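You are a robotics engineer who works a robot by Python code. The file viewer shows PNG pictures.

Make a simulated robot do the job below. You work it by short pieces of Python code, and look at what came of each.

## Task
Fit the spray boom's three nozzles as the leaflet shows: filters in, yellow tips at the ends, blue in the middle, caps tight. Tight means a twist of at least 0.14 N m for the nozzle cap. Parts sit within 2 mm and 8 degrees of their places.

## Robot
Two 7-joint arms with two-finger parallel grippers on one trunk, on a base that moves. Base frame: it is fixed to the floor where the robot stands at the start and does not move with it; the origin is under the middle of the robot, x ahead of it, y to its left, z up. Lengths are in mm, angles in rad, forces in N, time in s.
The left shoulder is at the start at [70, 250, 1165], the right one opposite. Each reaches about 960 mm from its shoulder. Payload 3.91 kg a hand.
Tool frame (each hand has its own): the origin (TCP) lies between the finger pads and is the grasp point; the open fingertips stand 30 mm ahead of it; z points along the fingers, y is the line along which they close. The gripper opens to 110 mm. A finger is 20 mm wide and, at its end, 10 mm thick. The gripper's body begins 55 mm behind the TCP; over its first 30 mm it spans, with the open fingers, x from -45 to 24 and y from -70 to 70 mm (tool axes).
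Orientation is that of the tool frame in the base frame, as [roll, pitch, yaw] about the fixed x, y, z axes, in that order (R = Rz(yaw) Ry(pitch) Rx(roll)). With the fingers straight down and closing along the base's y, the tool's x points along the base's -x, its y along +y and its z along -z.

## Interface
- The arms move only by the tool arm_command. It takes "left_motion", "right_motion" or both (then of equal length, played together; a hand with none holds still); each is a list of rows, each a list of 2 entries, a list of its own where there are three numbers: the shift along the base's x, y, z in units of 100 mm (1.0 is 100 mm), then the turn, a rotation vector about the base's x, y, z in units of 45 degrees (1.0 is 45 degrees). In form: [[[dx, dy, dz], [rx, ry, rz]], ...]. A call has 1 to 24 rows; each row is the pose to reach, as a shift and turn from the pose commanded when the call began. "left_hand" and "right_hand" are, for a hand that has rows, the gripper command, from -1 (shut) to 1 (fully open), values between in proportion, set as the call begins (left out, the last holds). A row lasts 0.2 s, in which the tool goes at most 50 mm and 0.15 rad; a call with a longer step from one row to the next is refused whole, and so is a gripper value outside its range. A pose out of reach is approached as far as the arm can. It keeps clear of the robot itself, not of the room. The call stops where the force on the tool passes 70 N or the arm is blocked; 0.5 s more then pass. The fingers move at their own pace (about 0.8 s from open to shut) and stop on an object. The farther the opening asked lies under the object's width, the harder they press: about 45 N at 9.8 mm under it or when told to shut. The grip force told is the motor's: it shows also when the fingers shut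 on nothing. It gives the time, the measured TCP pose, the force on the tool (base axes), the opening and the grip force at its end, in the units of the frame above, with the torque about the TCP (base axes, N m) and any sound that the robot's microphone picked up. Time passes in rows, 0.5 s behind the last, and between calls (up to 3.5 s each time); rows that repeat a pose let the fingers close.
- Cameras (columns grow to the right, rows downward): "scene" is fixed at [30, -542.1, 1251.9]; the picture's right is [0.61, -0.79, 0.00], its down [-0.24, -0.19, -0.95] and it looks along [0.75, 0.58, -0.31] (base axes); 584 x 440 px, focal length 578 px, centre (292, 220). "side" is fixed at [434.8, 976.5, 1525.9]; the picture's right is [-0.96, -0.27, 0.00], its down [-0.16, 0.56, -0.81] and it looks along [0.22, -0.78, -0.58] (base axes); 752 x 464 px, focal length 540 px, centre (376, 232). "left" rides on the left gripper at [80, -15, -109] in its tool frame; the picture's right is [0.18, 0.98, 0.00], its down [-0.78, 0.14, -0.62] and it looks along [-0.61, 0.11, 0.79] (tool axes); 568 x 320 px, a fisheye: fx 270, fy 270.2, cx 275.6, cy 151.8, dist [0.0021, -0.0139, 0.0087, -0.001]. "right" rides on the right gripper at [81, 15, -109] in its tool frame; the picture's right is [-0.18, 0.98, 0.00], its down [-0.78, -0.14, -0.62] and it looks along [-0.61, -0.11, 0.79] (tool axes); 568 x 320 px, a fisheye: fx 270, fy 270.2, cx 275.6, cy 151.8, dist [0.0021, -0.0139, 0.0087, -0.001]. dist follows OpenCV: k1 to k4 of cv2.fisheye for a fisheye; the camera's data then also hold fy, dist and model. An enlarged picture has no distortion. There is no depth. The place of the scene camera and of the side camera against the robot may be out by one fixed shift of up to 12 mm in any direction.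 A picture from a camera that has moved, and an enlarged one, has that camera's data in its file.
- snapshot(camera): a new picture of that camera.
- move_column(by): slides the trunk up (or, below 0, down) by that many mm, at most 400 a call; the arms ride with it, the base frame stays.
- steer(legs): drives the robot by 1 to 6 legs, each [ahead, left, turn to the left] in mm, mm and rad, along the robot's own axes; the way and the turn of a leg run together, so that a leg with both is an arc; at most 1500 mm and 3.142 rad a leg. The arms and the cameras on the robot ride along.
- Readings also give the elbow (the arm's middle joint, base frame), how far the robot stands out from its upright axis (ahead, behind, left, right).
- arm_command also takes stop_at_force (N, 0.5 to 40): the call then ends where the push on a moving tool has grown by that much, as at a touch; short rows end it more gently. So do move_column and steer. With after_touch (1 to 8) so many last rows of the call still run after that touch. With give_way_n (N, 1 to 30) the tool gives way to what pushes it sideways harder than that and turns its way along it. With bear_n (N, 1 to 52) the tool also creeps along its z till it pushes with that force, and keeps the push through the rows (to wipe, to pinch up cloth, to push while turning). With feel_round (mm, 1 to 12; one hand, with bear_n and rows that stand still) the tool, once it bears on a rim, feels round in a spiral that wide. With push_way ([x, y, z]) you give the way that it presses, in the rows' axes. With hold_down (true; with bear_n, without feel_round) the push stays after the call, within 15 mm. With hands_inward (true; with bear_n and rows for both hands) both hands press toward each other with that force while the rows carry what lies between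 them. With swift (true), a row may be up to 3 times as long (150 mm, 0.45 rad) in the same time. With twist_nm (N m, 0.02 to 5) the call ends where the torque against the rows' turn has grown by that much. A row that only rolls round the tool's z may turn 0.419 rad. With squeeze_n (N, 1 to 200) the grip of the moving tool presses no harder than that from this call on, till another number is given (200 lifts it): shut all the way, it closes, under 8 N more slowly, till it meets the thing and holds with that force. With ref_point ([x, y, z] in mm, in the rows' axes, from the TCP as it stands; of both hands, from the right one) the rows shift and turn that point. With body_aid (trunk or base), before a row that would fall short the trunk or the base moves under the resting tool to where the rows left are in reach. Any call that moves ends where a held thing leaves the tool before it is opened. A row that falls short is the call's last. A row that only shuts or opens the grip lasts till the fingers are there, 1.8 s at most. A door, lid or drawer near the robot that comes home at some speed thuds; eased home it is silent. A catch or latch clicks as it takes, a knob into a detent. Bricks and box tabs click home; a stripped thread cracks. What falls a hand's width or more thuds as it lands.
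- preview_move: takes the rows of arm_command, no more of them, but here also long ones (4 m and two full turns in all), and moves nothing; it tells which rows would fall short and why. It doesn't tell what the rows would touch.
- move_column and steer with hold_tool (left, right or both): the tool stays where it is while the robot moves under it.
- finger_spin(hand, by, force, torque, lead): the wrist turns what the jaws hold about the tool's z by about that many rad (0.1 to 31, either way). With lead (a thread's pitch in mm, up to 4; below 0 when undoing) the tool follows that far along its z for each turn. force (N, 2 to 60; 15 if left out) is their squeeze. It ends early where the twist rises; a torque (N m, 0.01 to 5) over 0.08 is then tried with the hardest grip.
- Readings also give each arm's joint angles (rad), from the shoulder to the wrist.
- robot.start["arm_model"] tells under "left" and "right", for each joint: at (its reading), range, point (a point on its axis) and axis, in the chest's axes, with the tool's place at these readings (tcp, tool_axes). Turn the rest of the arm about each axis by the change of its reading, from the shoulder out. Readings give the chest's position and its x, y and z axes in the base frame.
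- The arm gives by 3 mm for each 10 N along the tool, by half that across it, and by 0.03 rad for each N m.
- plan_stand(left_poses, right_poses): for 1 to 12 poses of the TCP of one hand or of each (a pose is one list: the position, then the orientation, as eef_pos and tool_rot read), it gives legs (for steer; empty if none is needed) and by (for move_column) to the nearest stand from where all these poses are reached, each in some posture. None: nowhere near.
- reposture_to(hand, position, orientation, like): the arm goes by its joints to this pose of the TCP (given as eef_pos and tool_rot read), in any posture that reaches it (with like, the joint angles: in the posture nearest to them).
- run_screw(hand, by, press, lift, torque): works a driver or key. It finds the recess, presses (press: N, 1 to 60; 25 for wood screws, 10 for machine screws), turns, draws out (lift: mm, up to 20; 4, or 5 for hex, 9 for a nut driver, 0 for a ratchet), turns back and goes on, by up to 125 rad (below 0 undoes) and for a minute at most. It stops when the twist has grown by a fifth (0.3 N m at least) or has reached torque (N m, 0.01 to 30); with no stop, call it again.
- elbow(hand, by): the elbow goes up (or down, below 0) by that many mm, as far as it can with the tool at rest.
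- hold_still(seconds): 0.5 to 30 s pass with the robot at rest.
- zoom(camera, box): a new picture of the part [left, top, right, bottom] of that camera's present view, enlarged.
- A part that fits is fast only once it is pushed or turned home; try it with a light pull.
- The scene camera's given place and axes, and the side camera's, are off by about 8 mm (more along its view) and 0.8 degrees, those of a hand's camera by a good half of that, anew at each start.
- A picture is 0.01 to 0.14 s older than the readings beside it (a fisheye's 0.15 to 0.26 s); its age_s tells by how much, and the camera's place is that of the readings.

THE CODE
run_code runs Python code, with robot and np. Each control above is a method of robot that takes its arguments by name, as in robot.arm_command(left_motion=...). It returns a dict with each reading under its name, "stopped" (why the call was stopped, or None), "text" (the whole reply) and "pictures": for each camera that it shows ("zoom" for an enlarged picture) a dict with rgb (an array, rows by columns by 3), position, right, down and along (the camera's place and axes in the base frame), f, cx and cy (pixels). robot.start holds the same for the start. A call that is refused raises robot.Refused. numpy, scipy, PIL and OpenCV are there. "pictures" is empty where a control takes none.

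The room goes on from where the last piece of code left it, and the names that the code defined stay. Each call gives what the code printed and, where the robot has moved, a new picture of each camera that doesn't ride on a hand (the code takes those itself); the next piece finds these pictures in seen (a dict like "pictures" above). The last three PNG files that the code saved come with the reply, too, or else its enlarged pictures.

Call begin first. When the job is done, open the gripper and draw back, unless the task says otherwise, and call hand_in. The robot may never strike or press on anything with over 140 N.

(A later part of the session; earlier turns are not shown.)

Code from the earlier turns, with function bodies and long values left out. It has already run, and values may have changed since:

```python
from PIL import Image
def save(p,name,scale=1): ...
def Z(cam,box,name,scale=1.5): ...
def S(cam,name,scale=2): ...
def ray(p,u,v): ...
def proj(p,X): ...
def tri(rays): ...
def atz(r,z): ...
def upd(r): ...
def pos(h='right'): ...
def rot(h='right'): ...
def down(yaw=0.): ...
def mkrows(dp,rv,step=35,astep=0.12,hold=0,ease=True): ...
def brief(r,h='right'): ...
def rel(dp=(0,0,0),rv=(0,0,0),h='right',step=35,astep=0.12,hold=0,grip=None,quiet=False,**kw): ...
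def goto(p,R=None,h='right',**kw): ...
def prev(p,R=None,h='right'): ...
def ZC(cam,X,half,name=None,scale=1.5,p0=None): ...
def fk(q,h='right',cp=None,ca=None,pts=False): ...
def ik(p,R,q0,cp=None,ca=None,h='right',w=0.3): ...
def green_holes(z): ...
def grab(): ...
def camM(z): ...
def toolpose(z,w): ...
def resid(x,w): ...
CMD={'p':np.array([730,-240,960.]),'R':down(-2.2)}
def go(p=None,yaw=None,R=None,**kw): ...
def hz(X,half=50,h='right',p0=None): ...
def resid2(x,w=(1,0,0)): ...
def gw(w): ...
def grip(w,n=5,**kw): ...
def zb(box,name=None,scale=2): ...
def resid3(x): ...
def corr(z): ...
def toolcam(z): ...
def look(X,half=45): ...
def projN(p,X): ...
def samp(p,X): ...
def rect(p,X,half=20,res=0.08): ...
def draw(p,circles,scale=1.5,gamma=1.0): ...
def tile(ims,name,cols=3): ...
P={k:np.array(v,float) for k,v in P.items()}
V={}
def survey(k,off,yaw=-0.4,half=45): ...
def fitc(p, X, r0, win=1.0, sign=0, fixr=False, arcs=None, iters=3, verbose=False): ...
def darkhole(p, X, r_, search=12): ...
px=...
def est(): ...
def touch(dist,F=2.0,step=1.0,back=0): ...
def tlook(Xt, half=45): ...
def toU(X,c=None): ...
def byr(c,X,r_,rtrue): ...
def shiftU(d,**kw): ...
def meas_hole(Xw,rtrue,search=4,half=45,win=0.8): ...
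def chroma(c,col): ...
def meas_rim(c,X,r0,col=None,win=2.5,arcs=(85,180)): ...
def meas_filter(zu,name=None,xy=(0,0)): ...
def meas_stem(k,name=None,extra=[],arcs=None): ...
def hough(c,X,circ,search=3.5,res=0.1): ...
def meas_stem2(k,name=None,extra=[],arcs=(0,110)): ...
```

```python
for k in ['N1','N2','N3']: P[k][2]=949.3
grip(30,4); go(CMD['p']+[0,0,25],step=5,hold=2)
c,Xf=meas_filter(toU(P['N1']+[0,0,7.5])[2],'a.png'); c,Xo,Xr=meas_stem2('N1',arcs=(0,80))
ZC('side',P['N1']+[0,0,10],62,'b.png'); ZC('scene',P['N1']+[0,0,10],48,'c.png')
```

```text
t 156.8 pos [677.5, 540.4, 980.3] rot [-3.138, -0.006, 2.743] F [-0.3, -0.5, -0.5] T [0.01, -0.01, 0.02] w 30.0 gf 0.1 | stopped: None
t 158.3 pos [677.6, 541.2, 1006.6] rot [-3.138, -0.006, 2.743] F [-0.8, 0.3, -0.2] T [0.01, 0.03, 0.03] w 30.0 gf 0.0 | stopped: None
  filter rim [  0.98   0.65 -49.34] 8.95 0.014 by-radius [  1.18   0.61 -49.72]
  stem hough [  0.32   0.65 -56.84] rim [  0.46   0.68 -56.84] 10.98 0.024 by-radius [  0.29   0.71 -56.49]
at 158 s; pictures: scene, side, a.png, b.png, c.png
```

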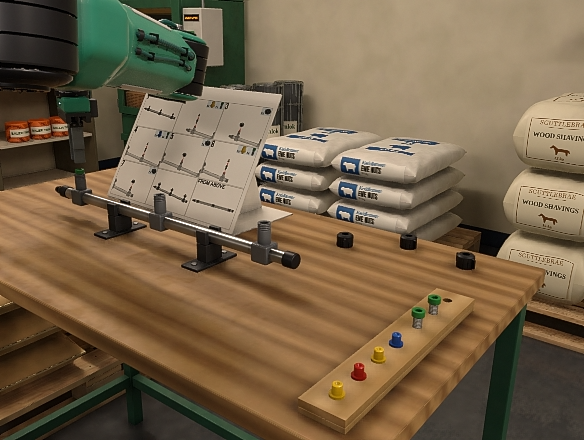

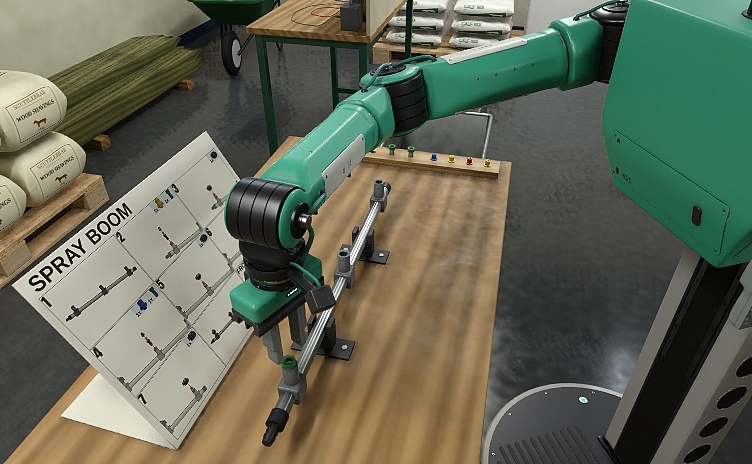

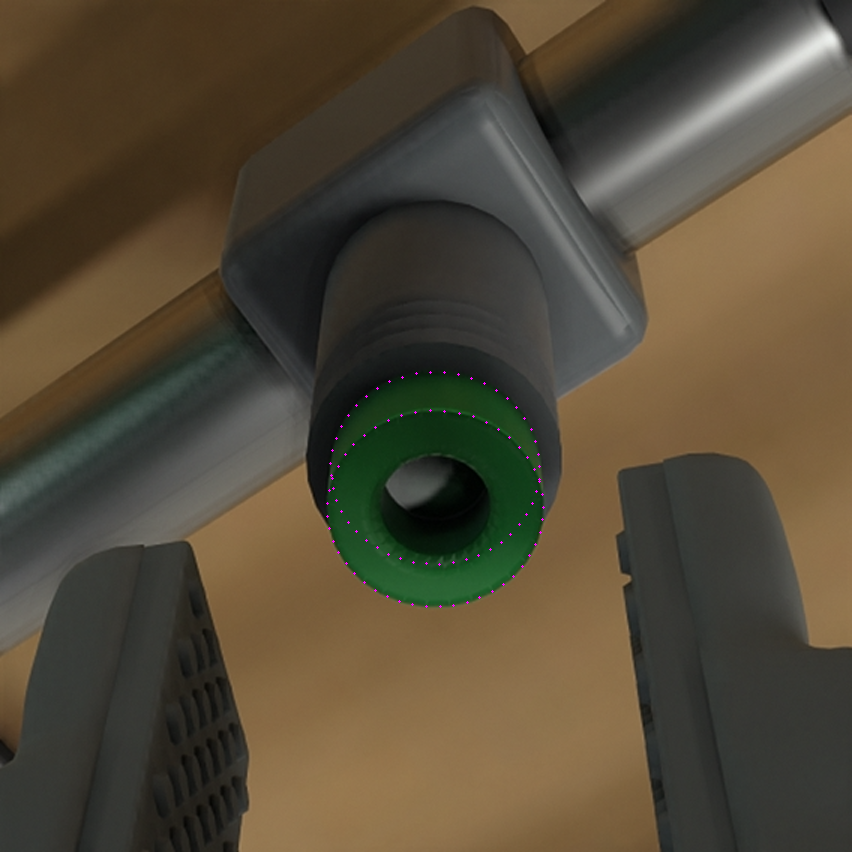

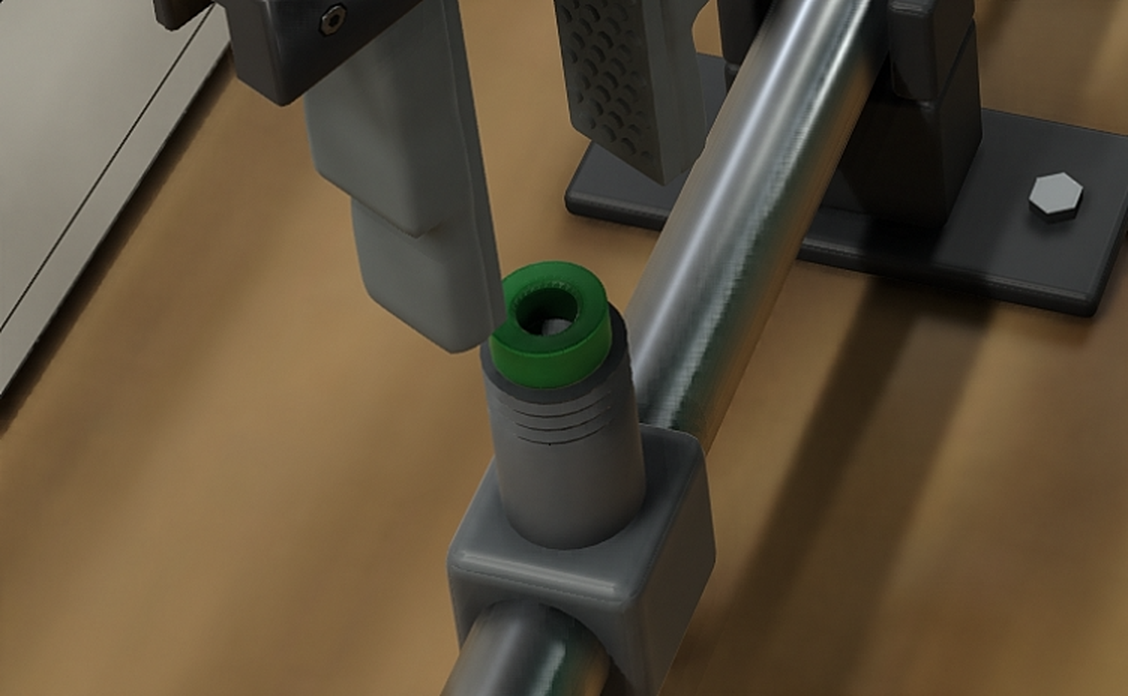

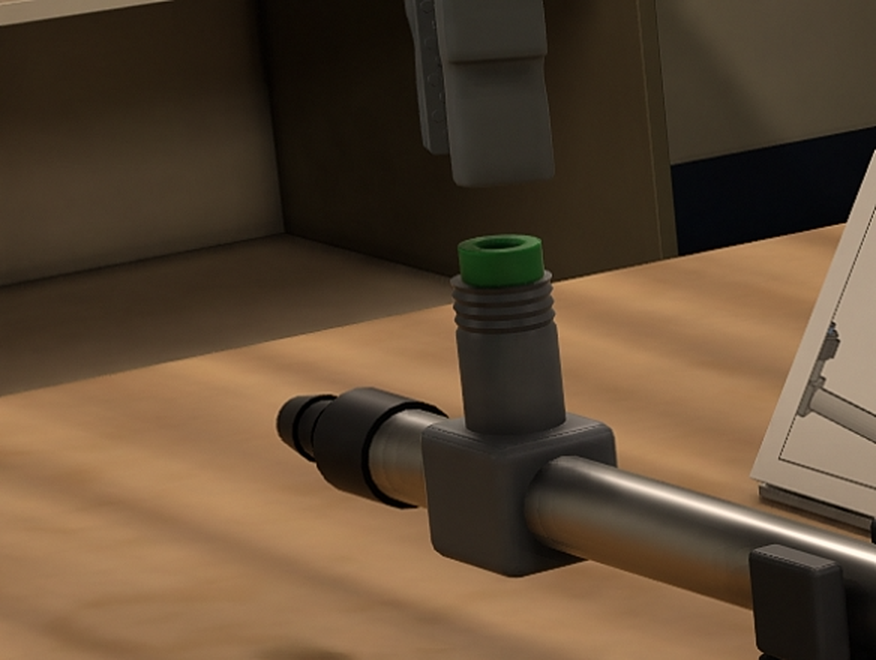

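```python
TIPC=[(6.0,-1,(85,180)),(3.0,0,(0,180)),(9.0,-15,(0,85))]
def meas_tip(Xu,name=None,search=3.5,held=False):
    c=tlook(np.array(Xu)+[0,0,-8],50)
    X=hough(c,Xu,TIPC if not held else [(6.0,-1,(120,180)),(3.0,0,(0,180)),(9.0,-15,(0,45))],search)
    Xb,rb,eb=fitc(c,X+[0,0,-1],6,0.35,0,arcs=(85,180)); Xf,rf,ef=fitc(c,X+[0,0,-15],9,0.35,0,arcs=(0,85 if not held else 45))
    print('  tip hough',X,'body',Xb,round(rb,2),'flange',Xf,round(rf,2),'by-r',byr(c,Xf,rf,8.97)+[0,0,15])
    if name: Image.fromarray(draw(c,[(X+[0,0,-1],6),(X,3),(X+[0,0,-15],9)],gamma=0.8)).save(name)
    return c,X,byr(c,Xf,rf,8.97)+[0,0,15]
for k in ['B','Y1','Y2']:
    P[k]=np.mean([atz(ray(z,*uv),883.3) for z,uv in zip(V[k],px[k])],0); print(k,P[k])
go(P['N1']+[0,0,110],quiet=True); go([660,0,1060],quiet=True); go(P['Y1']+[0,0,120],quiet=True); go(P['Y1']+[0,0,45],step=15,hold=3)
c,X,Xr=meas_tip(toU(P['Y1']),'a.png')
```

```text
B [ 617.28 -238.53  883.3 ]
Y1 [ 572.24 -239.48  883.3 ]
Y2 [ 482.41 -240.74  883.3 ]
t 167.6 pos [569.2, -238.6, 929.1] rot [-3.139, -0.005, 2.744] F [0.2, -1.3, 0.0] T [0.02, 0.01, -0.03] w 30.0 gf 0.0 | stopped: None
  tip hough [  2.67   0.06 -46.26] body [  2.63   0.09 -47.26] 5.92 flange [  2.7    0.08 -61.26] 8.88 by-r [  3.54  -0.07 -48.  ]
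at 168 s; pictures: scene, side, a.png
```

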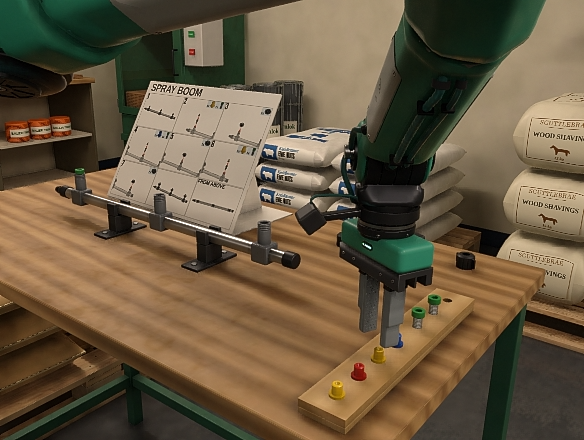

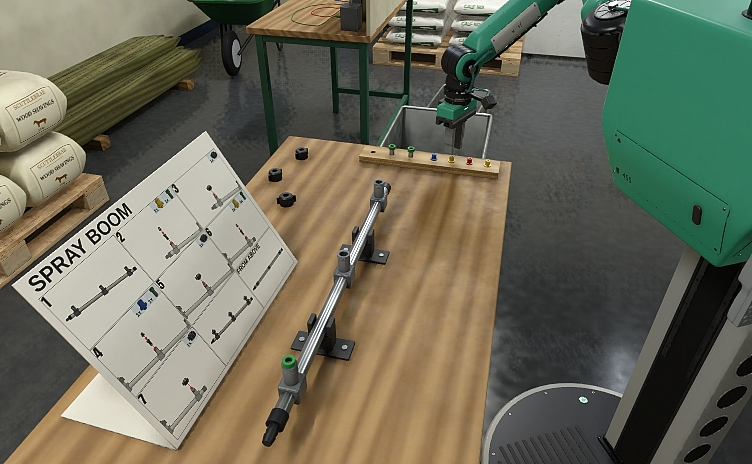

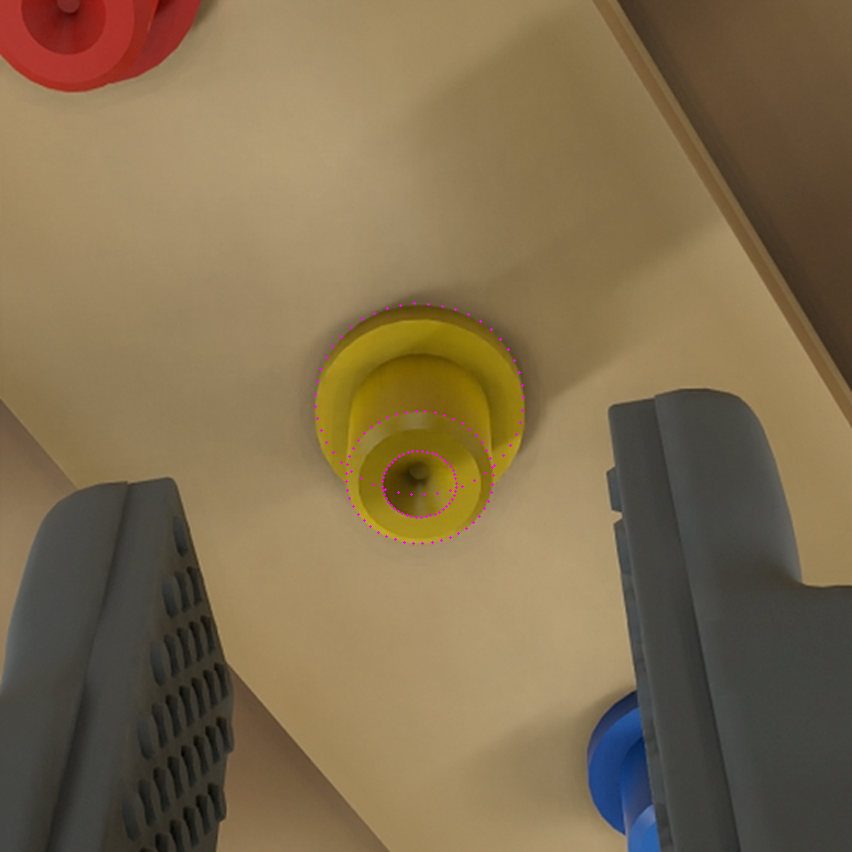

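```python
for k in ['B','Y1','Y2']: P[k][2]=882.2
shiftU([2.4,0,-14],step=5); c,X,Xr=meas_tip(toU(P['Y1'])); m=(X+Xr)/2
shiftU([0.6*m[0],0.6*m[1],m[2]+21],step=3); c,X,Xr=meas_tip(toU(P['Y1']),'a.png')
ZC('scene',P['Y1'],48,'c.png')
```

```text
tip hough [  0.02   1.6  -32.91] body [ -0.12   1.61 -33.91] 6.0 flange [ -0.06   1.65 -47.91] 8.96 by-r [  0.06   1.63 -33.15]
  tip hough [ -0.52  -0.8  -20.08] body [ -0.75  -0.79 -21.08] 6.0 flange [ -0.58  -0.79 -35.08] 8.98 by-r [ -0.69  -0.77 -19.87]
at 171 s; pictures: scene, side, a.png, c.png
```

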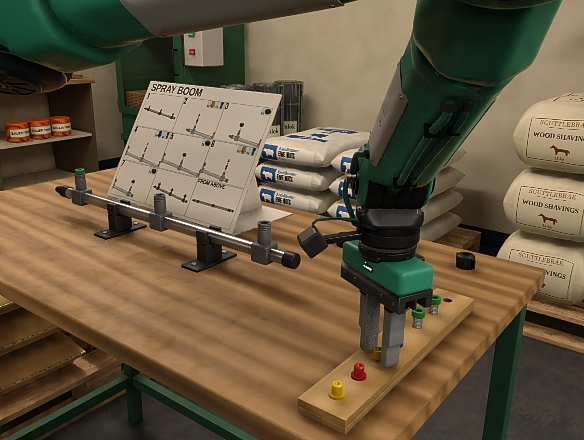

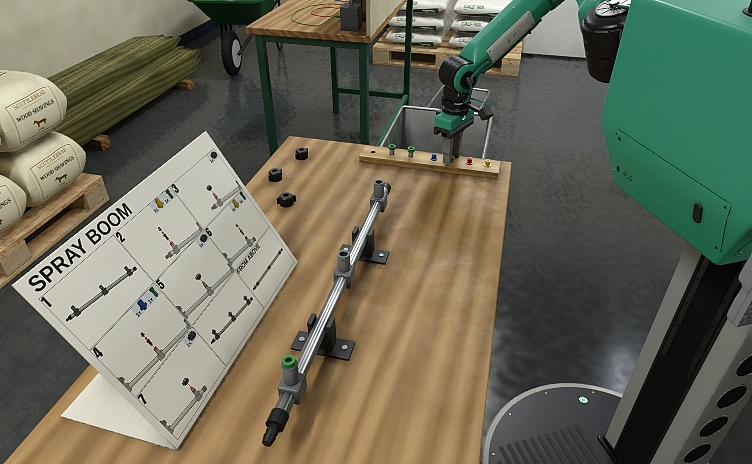

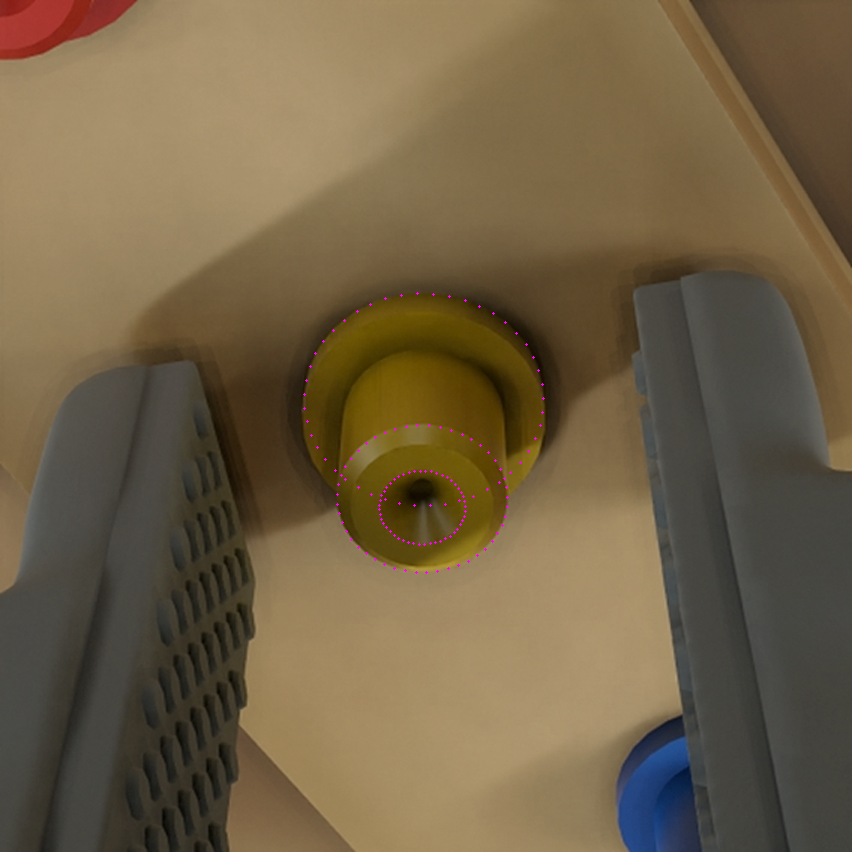

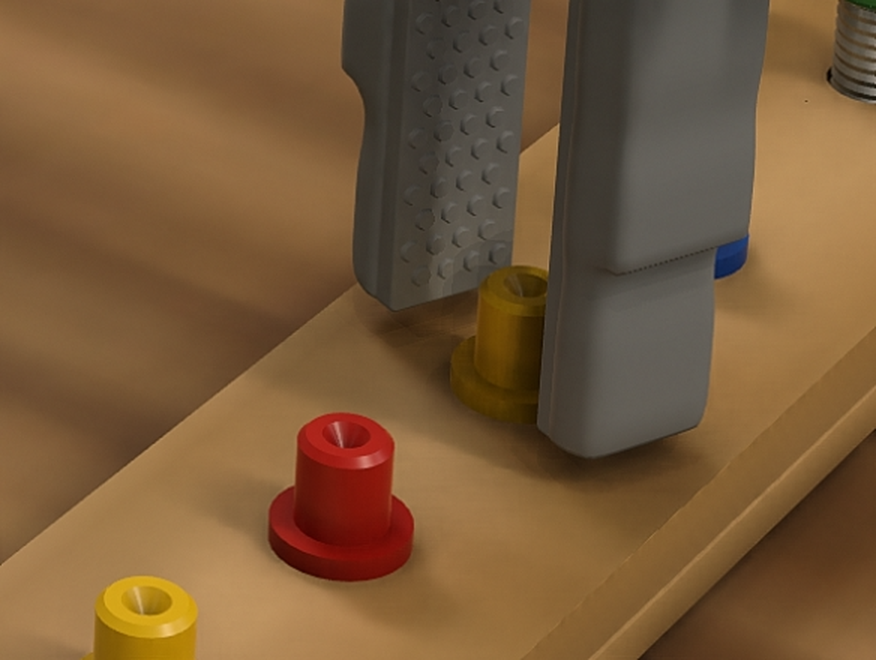

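```python
shiftU([-0.2,-0.4,0]); c,X,Xr=meas_tip(toU(P['Y1']))
r=grip(0,8,squeeze_n=10)
c,X,Xr=meas_tip([0,0,-20.1],'a.png',held=True)
go(CMD['p']+[0,0,8],step=2,hold=1); go(CMD['p']+[0,0,30],step=6,hold=3)
c,XT,Xr=meas_tip([0,0,-20.1],'b.png',held=True)
ZC('scene',P['Y1']+[0,0,25],48,'c.png')
```

```text
tip hough [ -0.03  -0.83 -19.73] body [ -0.24  -0.82 -20.73] 5.99 flange [ -0.08  -0.82 -34.73] 8.98 by-r [ -0.16  -0.8  -19.58]
t 175.2 pos [572.9, -239.2, 902.0] rot [-3.141, -0.005, 2.744] F [0.0, -0.3, -0.7] T [-0.04, 0.02, 0.03] w 10.9 gf 12.4 | stopped: None
  tip hough [ -0.6  -0.2 -20.1] body [ -0.45  -0.54 -21.1 ] 5.47 flange [ -0.65  -0.11 -35.1 ] 9.01 by-r [ -0.95  -0.06 -19.53]
t 176.4 pos [573.2, -239.6, 909.9] rot [-3.141, -0.007, 2.743] F [-0.1, -0.2, 0.0] T [0.01, 0.01, 0.01] w 10.9 gf 12.6 | stopped: None
t 178.1 pos [573.0, -241.1, 938.0] rot [-3.141, -0.007, 2.743] F [-0.1, 0.4, -0.1] T [-0.02, -0.02, -0.01] w 10.9 gf 12.2 | stopped: None
  tip hough [ -0.6  -0.2 -20.1] body [ -0.44  -0.19 -21.1 ] 5.76 flange [ -0.51  -0.1  -35.1 ] 9.09 by-r [ -1.57   0.1  -18.15]
at 178 s; pictures: scene, side, a.png, b.png, c.png
```

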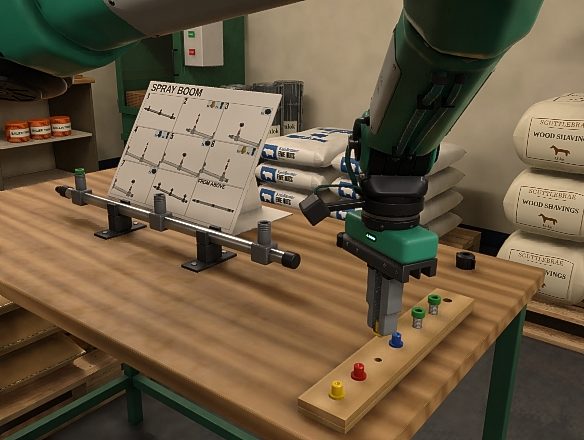

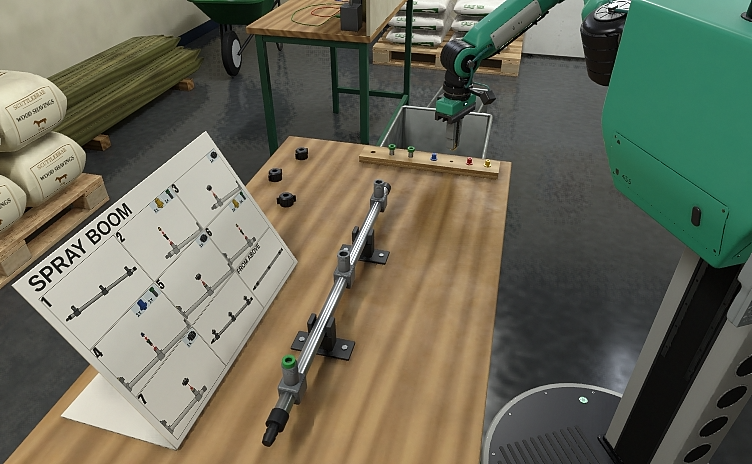

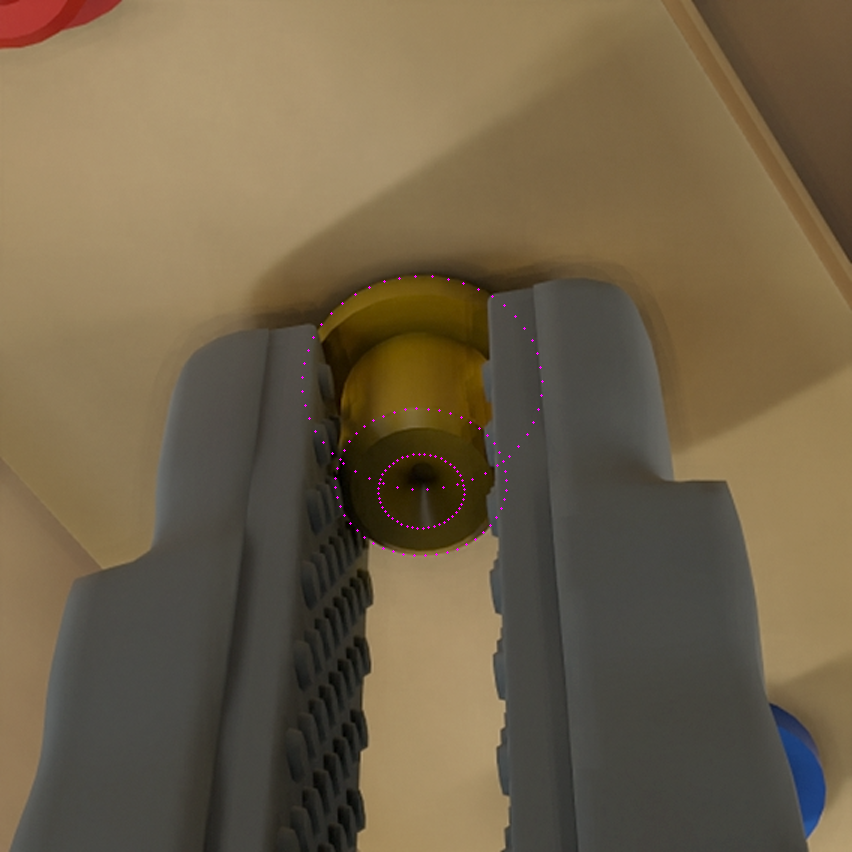

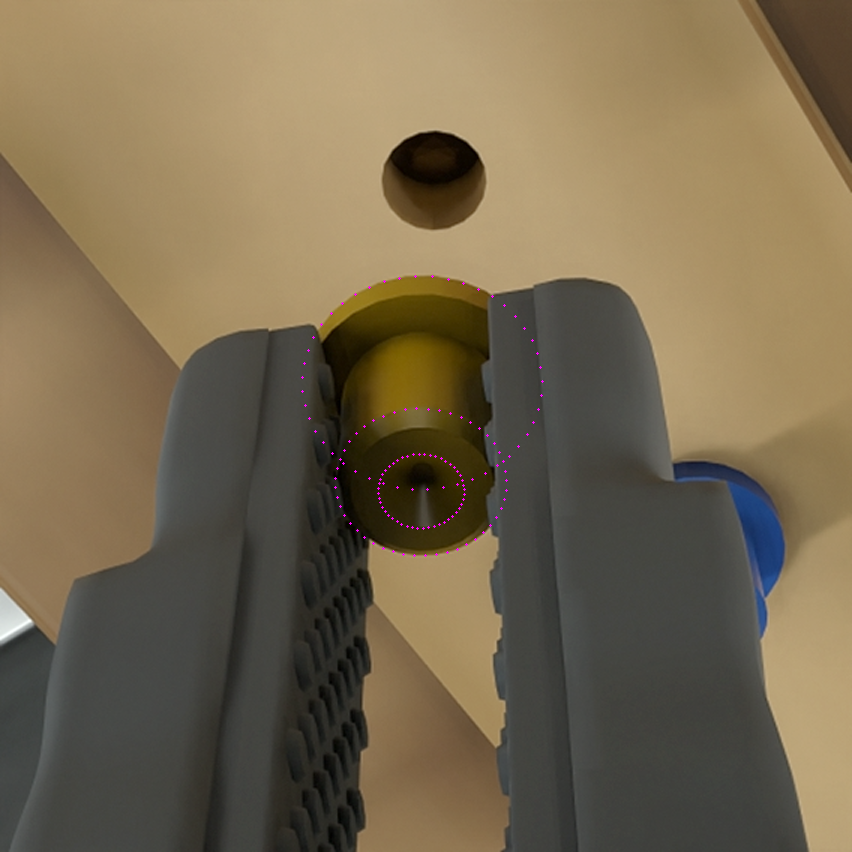

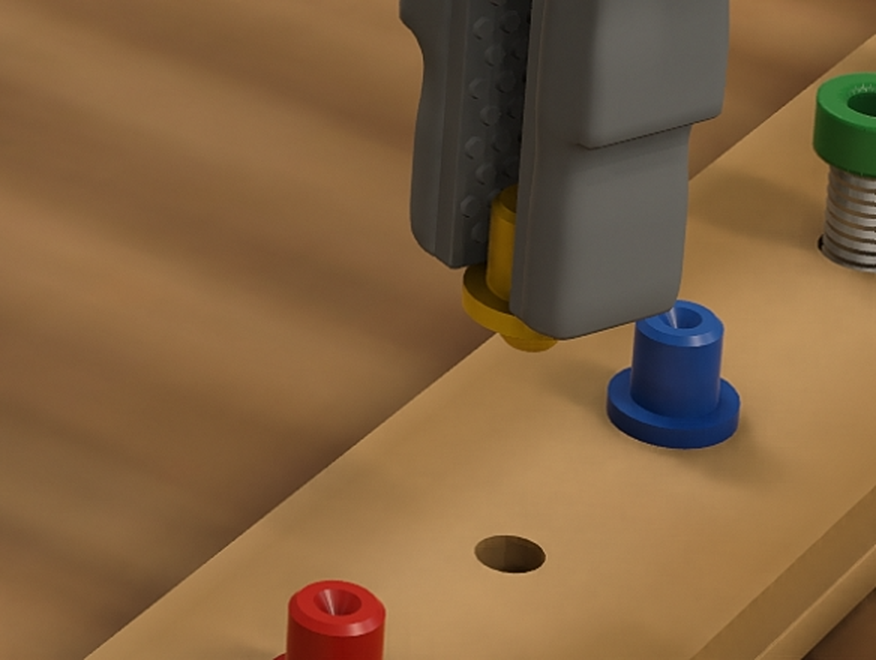

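```python
def meas_nf(k,name=None,arcs=(0,85),extra=[]):
    Xu=toU(P[k]); c=tlook(Xu+[0,0,8],50); Xu=toU(P[k],c)
    X=hough(c,Xu,[(10.97,0,arcs),(8.97,0,arcs),(8.97,7.6,arcs)])
    Xo,ro,eo=fitc(c,X,10.97,0.5,0,arcs=arcs); Xs=byr(c,Xo,ro,10.96)
    Xf,rf,ef=fitc(chroma(c,'g'),X+[0,0,0.1],8.97,0.8,-1,fixr=True,arcs=arcs)
    Xt,rt,et=fitc(c,Xf+[0,0,7.5],8.97,0.4,0,fixr=True,arcs=arcs)
    print('  hough',X,'stem',Xo,round(ro,2),'by-r',Xs,'filter foot',Xf,'top',Xt)
    if name: Image.fromarray(draw(c,[(Xo,ro),(Xf,8.97),(Xt,8.97)]+extra,gamma=0.7)).save(name)
    return c,Xf,Xs
go([573,-240,1060],quiet=True); go([660,0,1065],quiet=True); go(P['N1']+[0,0,110],quiet=True,hold=1); go(P['N1']+[0,0,75],step=10,hold=3)
c,Xf,Xs=meas_nf('N1','a.png')
c,XT,Xr=meas_tip([0,0,-20.1],held=True)
ZC('scene',P['N1']+[0,0,20],48,'c.png')
```

```text
t 187.4 pos [677.3, 541.9, 1023.6] rot [-3.141, -0.003, 2.743] F [-0.2, 0.5, -0.1] T [0.02, -0.02, -0.02] w 10.9 gf 12.3 | stopped: None
  hough [  1.81  -0.86 -74.89] stem [  1.4   -0.91 -74.89] 10.99 by-r [  1.18  -0.86 -74.38] filter foot [  1.88  -0.94 -74.79] top [  1.84  -0.88 -67.29]
  tip hough [ -0.6  -0.1 -20.1] body [ -0.5   -0.14 -21.1 ] 5.84 flange [ -1.34   0.07 -35.1 ] 8.33 by-r [  4.72  -1.07 -31.4 ]
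at 187 s; pictures: scene, side, a.png, c.png
```

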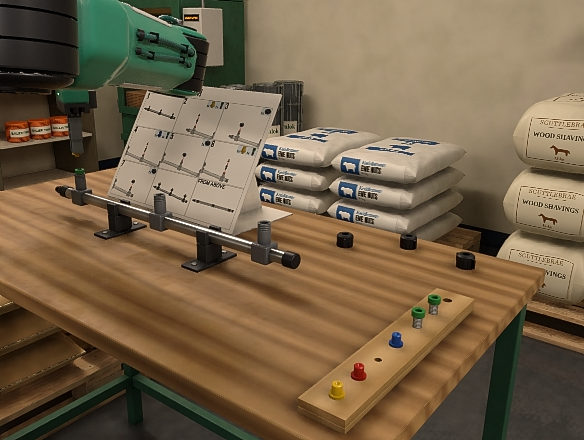

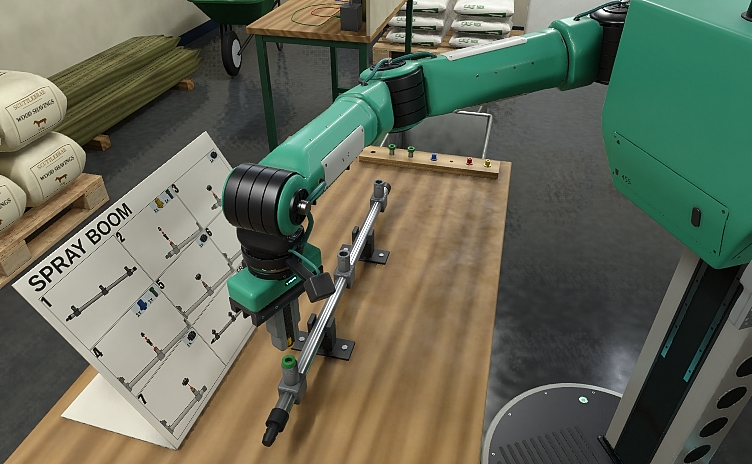

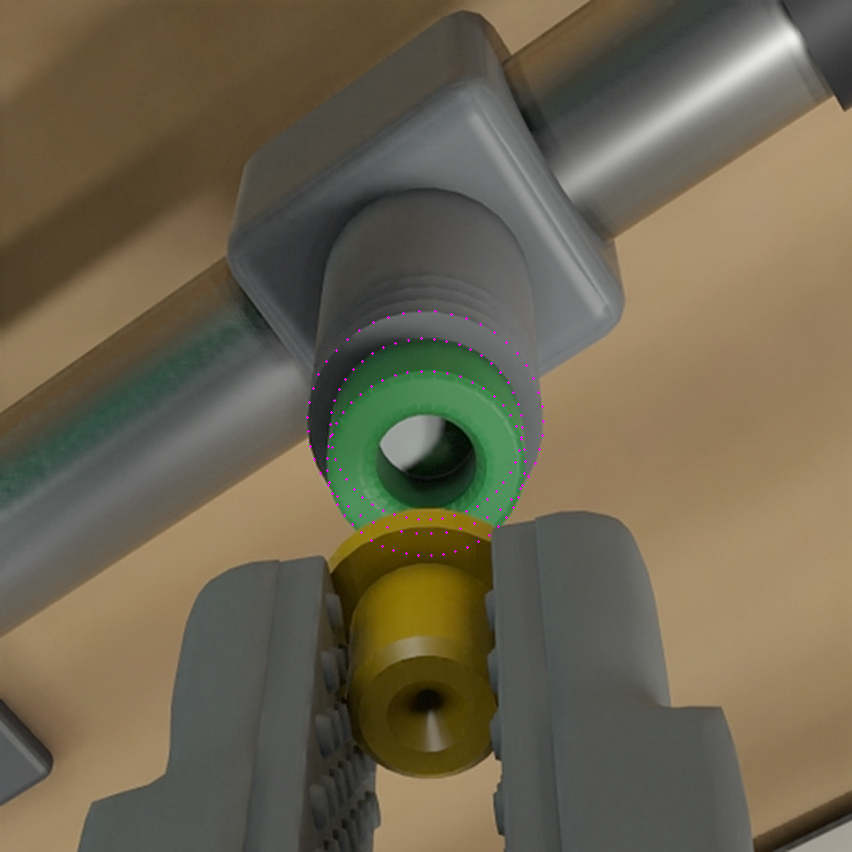

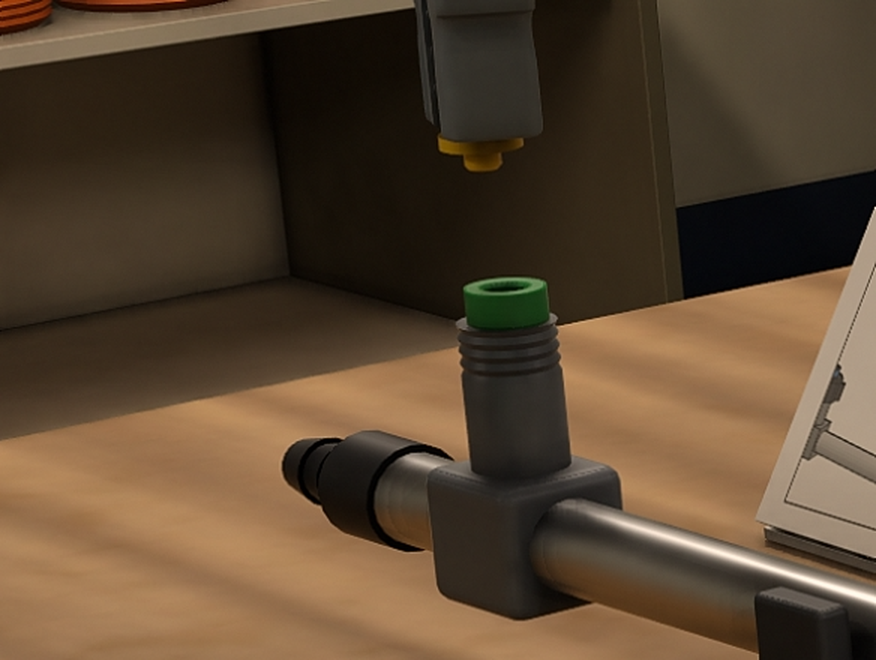

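```python
def servo(meas,tgt,zs,gain=0.6,first=None):
    X=first if first is not None else meas()
    for zt in zs:
        e=X[:2]-np.array(tgt); g=0.8 if np.linalg.norm(e)>1.8 else gain
        shiftU([g*e[0],g*e[1],min(X[2]-zt,0.0)],step=4); X=meas()
    return X
def mnf(k):
    c,Xf,Xs=meas_nf(k,'a.png',arcs=(0,70)); return Xf
X=servo(lambda:mnf('N1'),(-0.55,-0.15),[-60,-55,-52,-50],first=Xf)
ZC('side',P['N1']+[0,0,10],62,'b.png'); ZC('scene',P['N1']+[0,0,10],48,'c.png',2)
```

```text
hough [ -0.72   1.12 -60.07] stem [ -0.78   1.27 -60.07] 11.06 by-r [ -1.5   1.4 -58.5] filter foot [ -0.29   1.35 -59.97] top [ -0.25   1.25 -52.47]
  hough [ -0.02   0.69 -55.76] stem [ -0.69   0.57 -55.76] 10.98 by-r [ -0.8    0.59 -55.52] filter foot [ -0.14   0.62 -55.66] top [ -0.03   0.57 -48.16]
  hough [ -0.3    0.16 -52.73] stem [  1.12  -0.05 -52.73] 12.07 by-r [ -6.31   1.32 -37.68] filter foot [ -0.36   0.1  -52.63] top [ -0.29   0.01 -45.13]
  hough [ -0.43  -0.59 -48.04] stem [ -1.08  -0.76 -48.04] 10.92 by-r [ -0.83  -0.81 -48.55] filter foot [ -0.48  -0.71 -47.94] top [ -0.41  -0.75 -40.44]
at 192 s; pictures: scene, side, a.png, b.png, c.png
```

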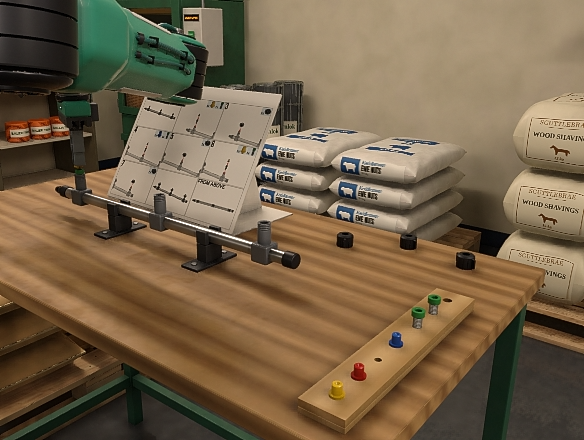

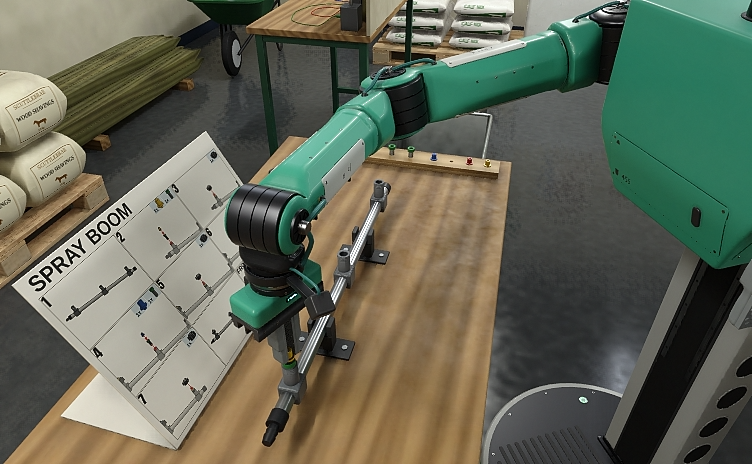

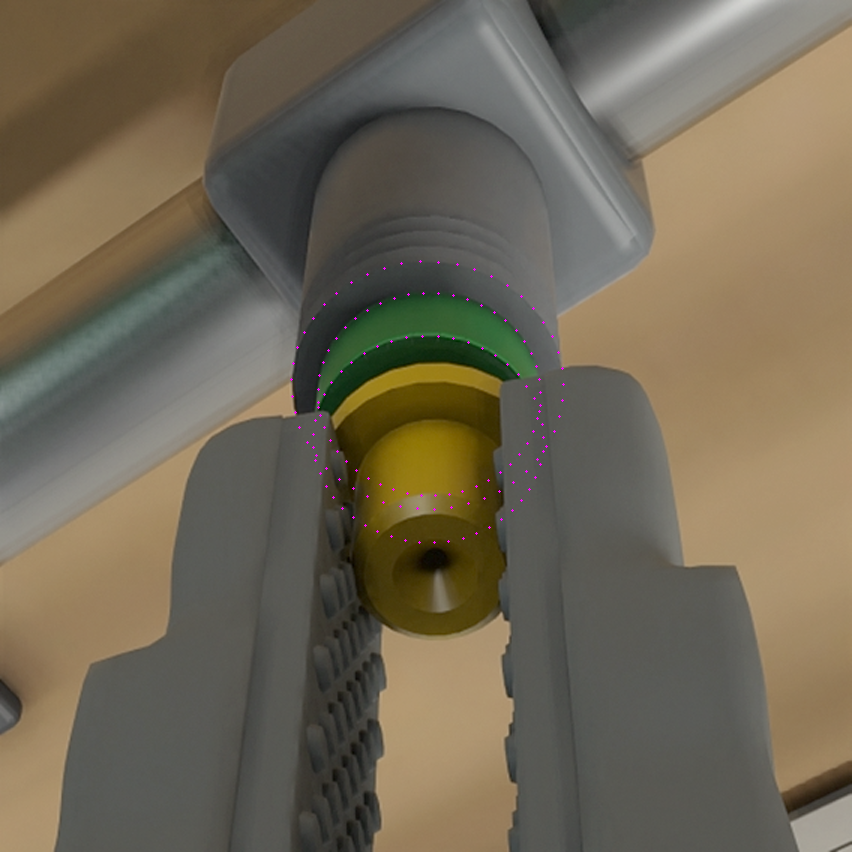

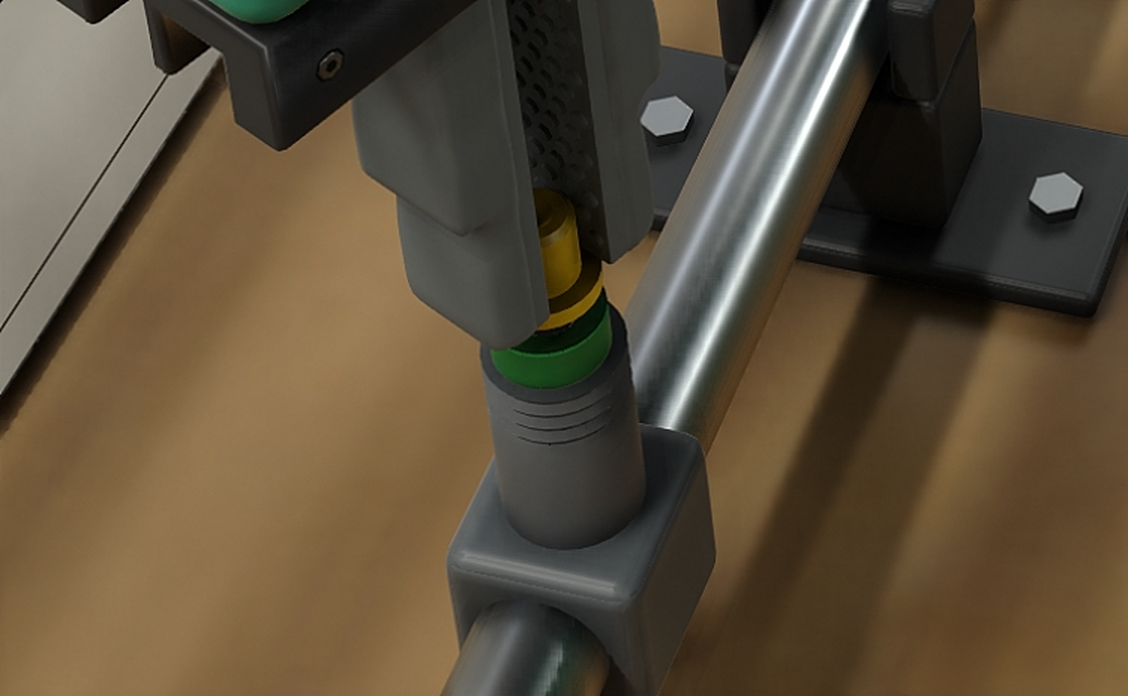

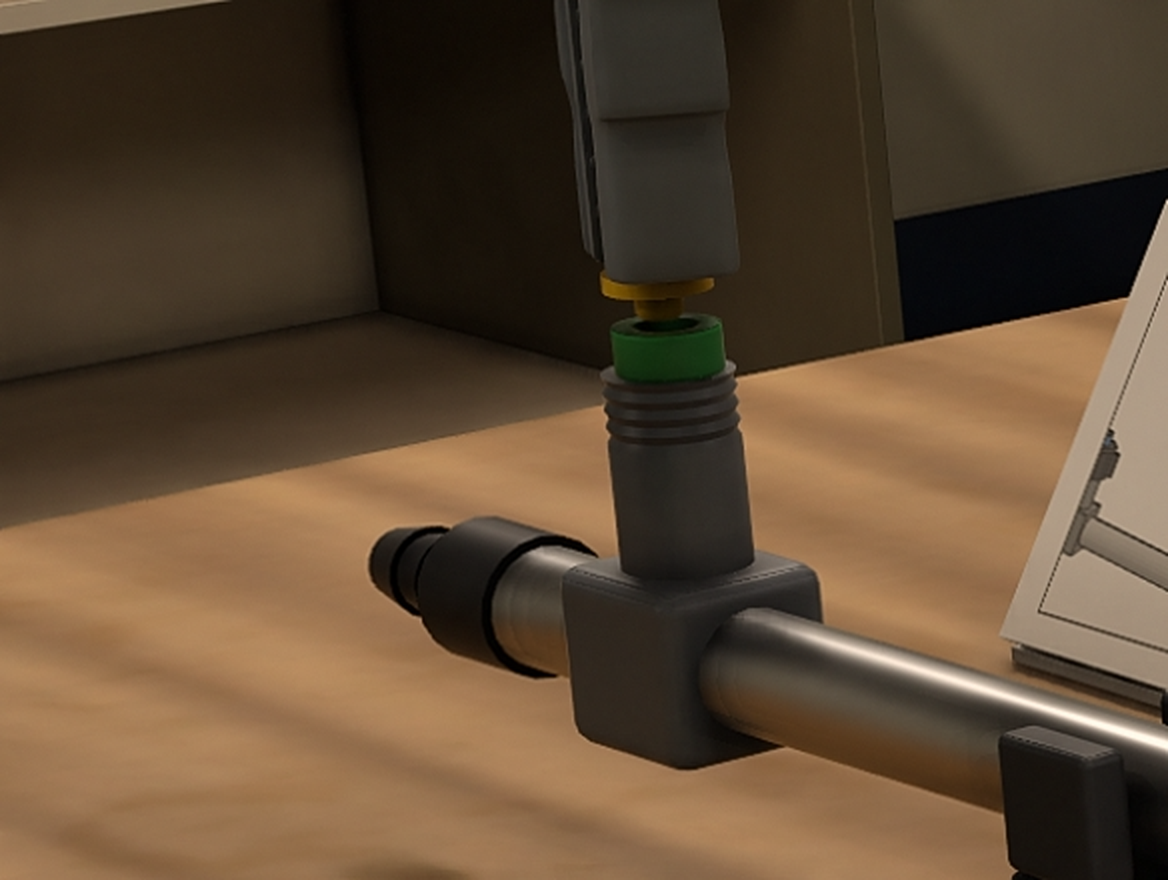

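```python
shiftU([0.7,-0.3,-0.5]); X=mnf('N1')
ZC('scene',P['N1']+[0,0,10],48,'c.png',2)
```

```text
hough [ -1.4   -0.29 -48.41] stem [  0.28  -0.69 -48.41] 12.28 by-r [ -8.32   0.98 -31.29] filter foot [ -1.49  -0.41 -48.31] top [ -1.4   -0.46 -40.81]
at 193 s; pictures: scene, side, a.png, c.png
```

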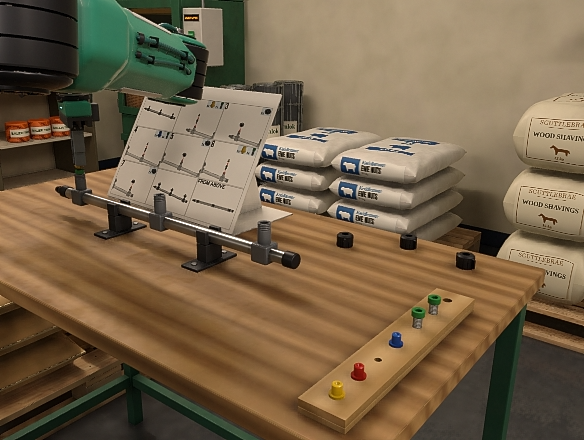

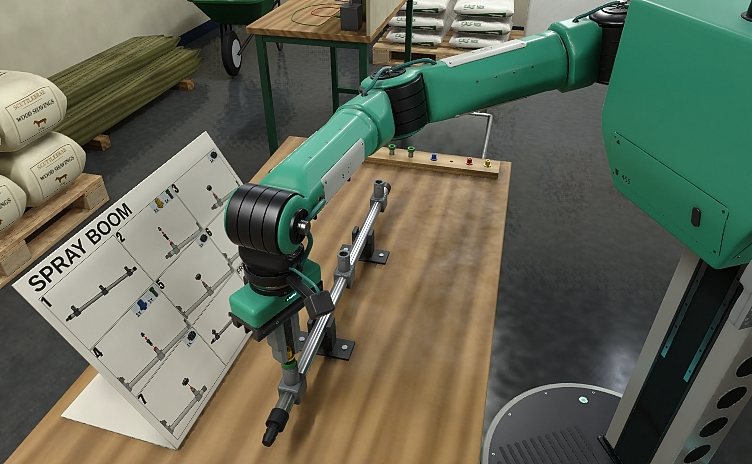

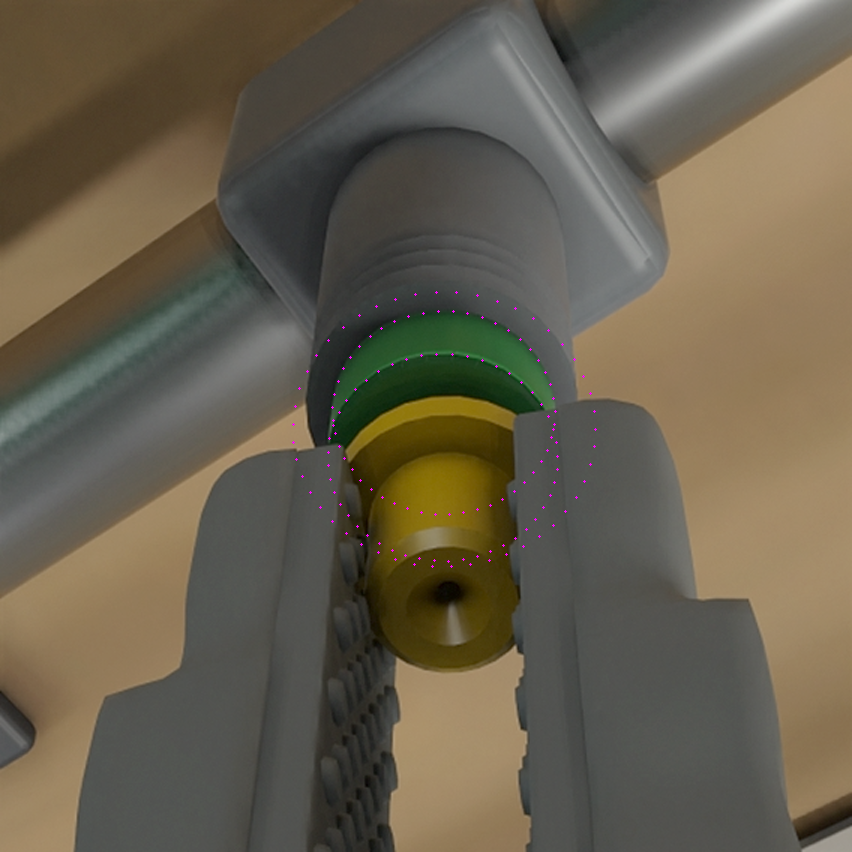

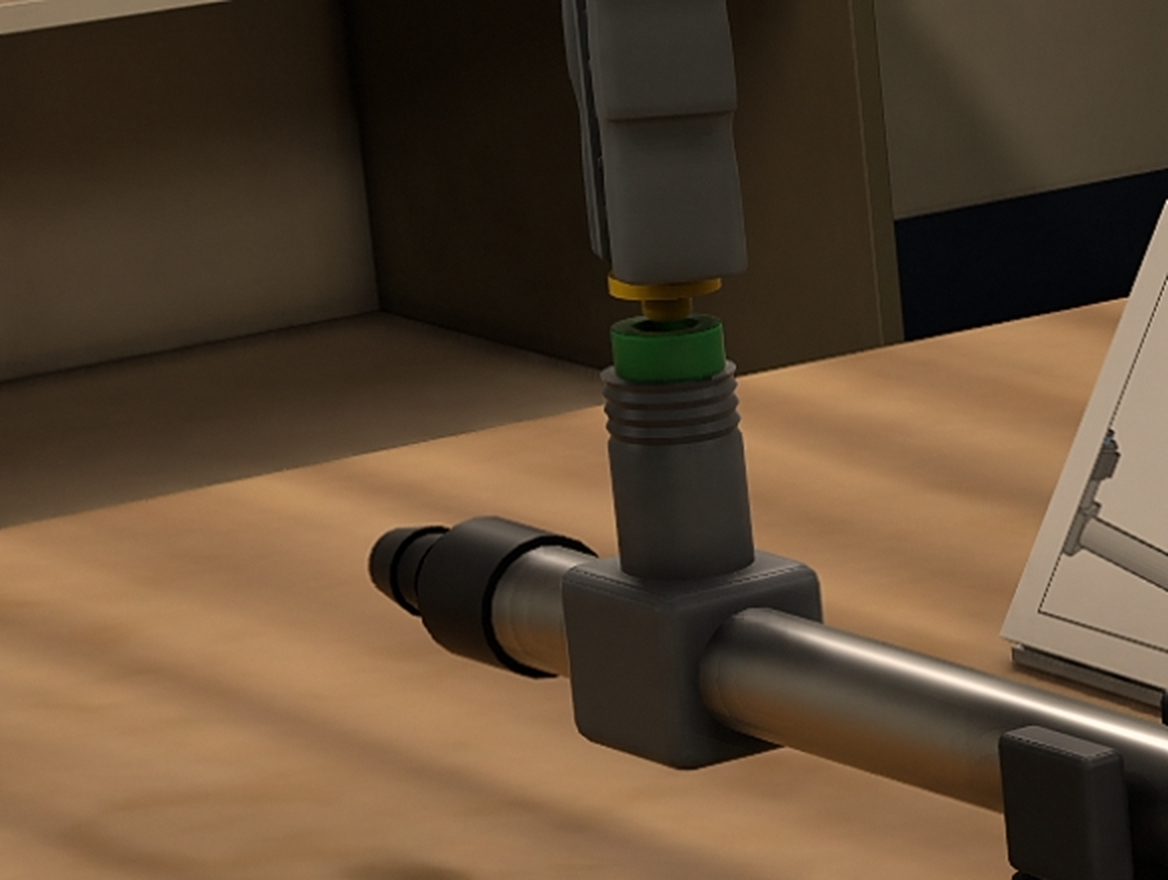

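```python
r=touch(9,F=3.5,step=0.5); X=mnf('N1')
ZC('side',P['N1']+[0,0,10],62,'b.png'); ZC('scene',P['N1']+[0,0,10],48,'c.png',2)
```

```text
t 196.3 pos [680.2, 541.5, 992.4] rot [-3.139, -0.003, 2.743] F [-0.1, -0.3, 0.8] T [0.03, 0.03, 0.01] w 10.9 gf 13.1 | stopped: stopped in row 15 (right hand): the force on the tool changed by as much as was asked; the commanded pose now lies on the row's line, as far along as the tool got
  est [680.13 541.48 992.07]
  hough [ -1.25  -0.48 -42.78] stem [ -1.95  -0.6  -42.78] 10.97 by-r [ -2.03  -0.59 -42.63] filter foot [ -1.22  -0.5  -42.68] top [ -1.02  -0.72 -35.18]
at 196 s; pictures: scene, side, a.png, b.png, c.png
```

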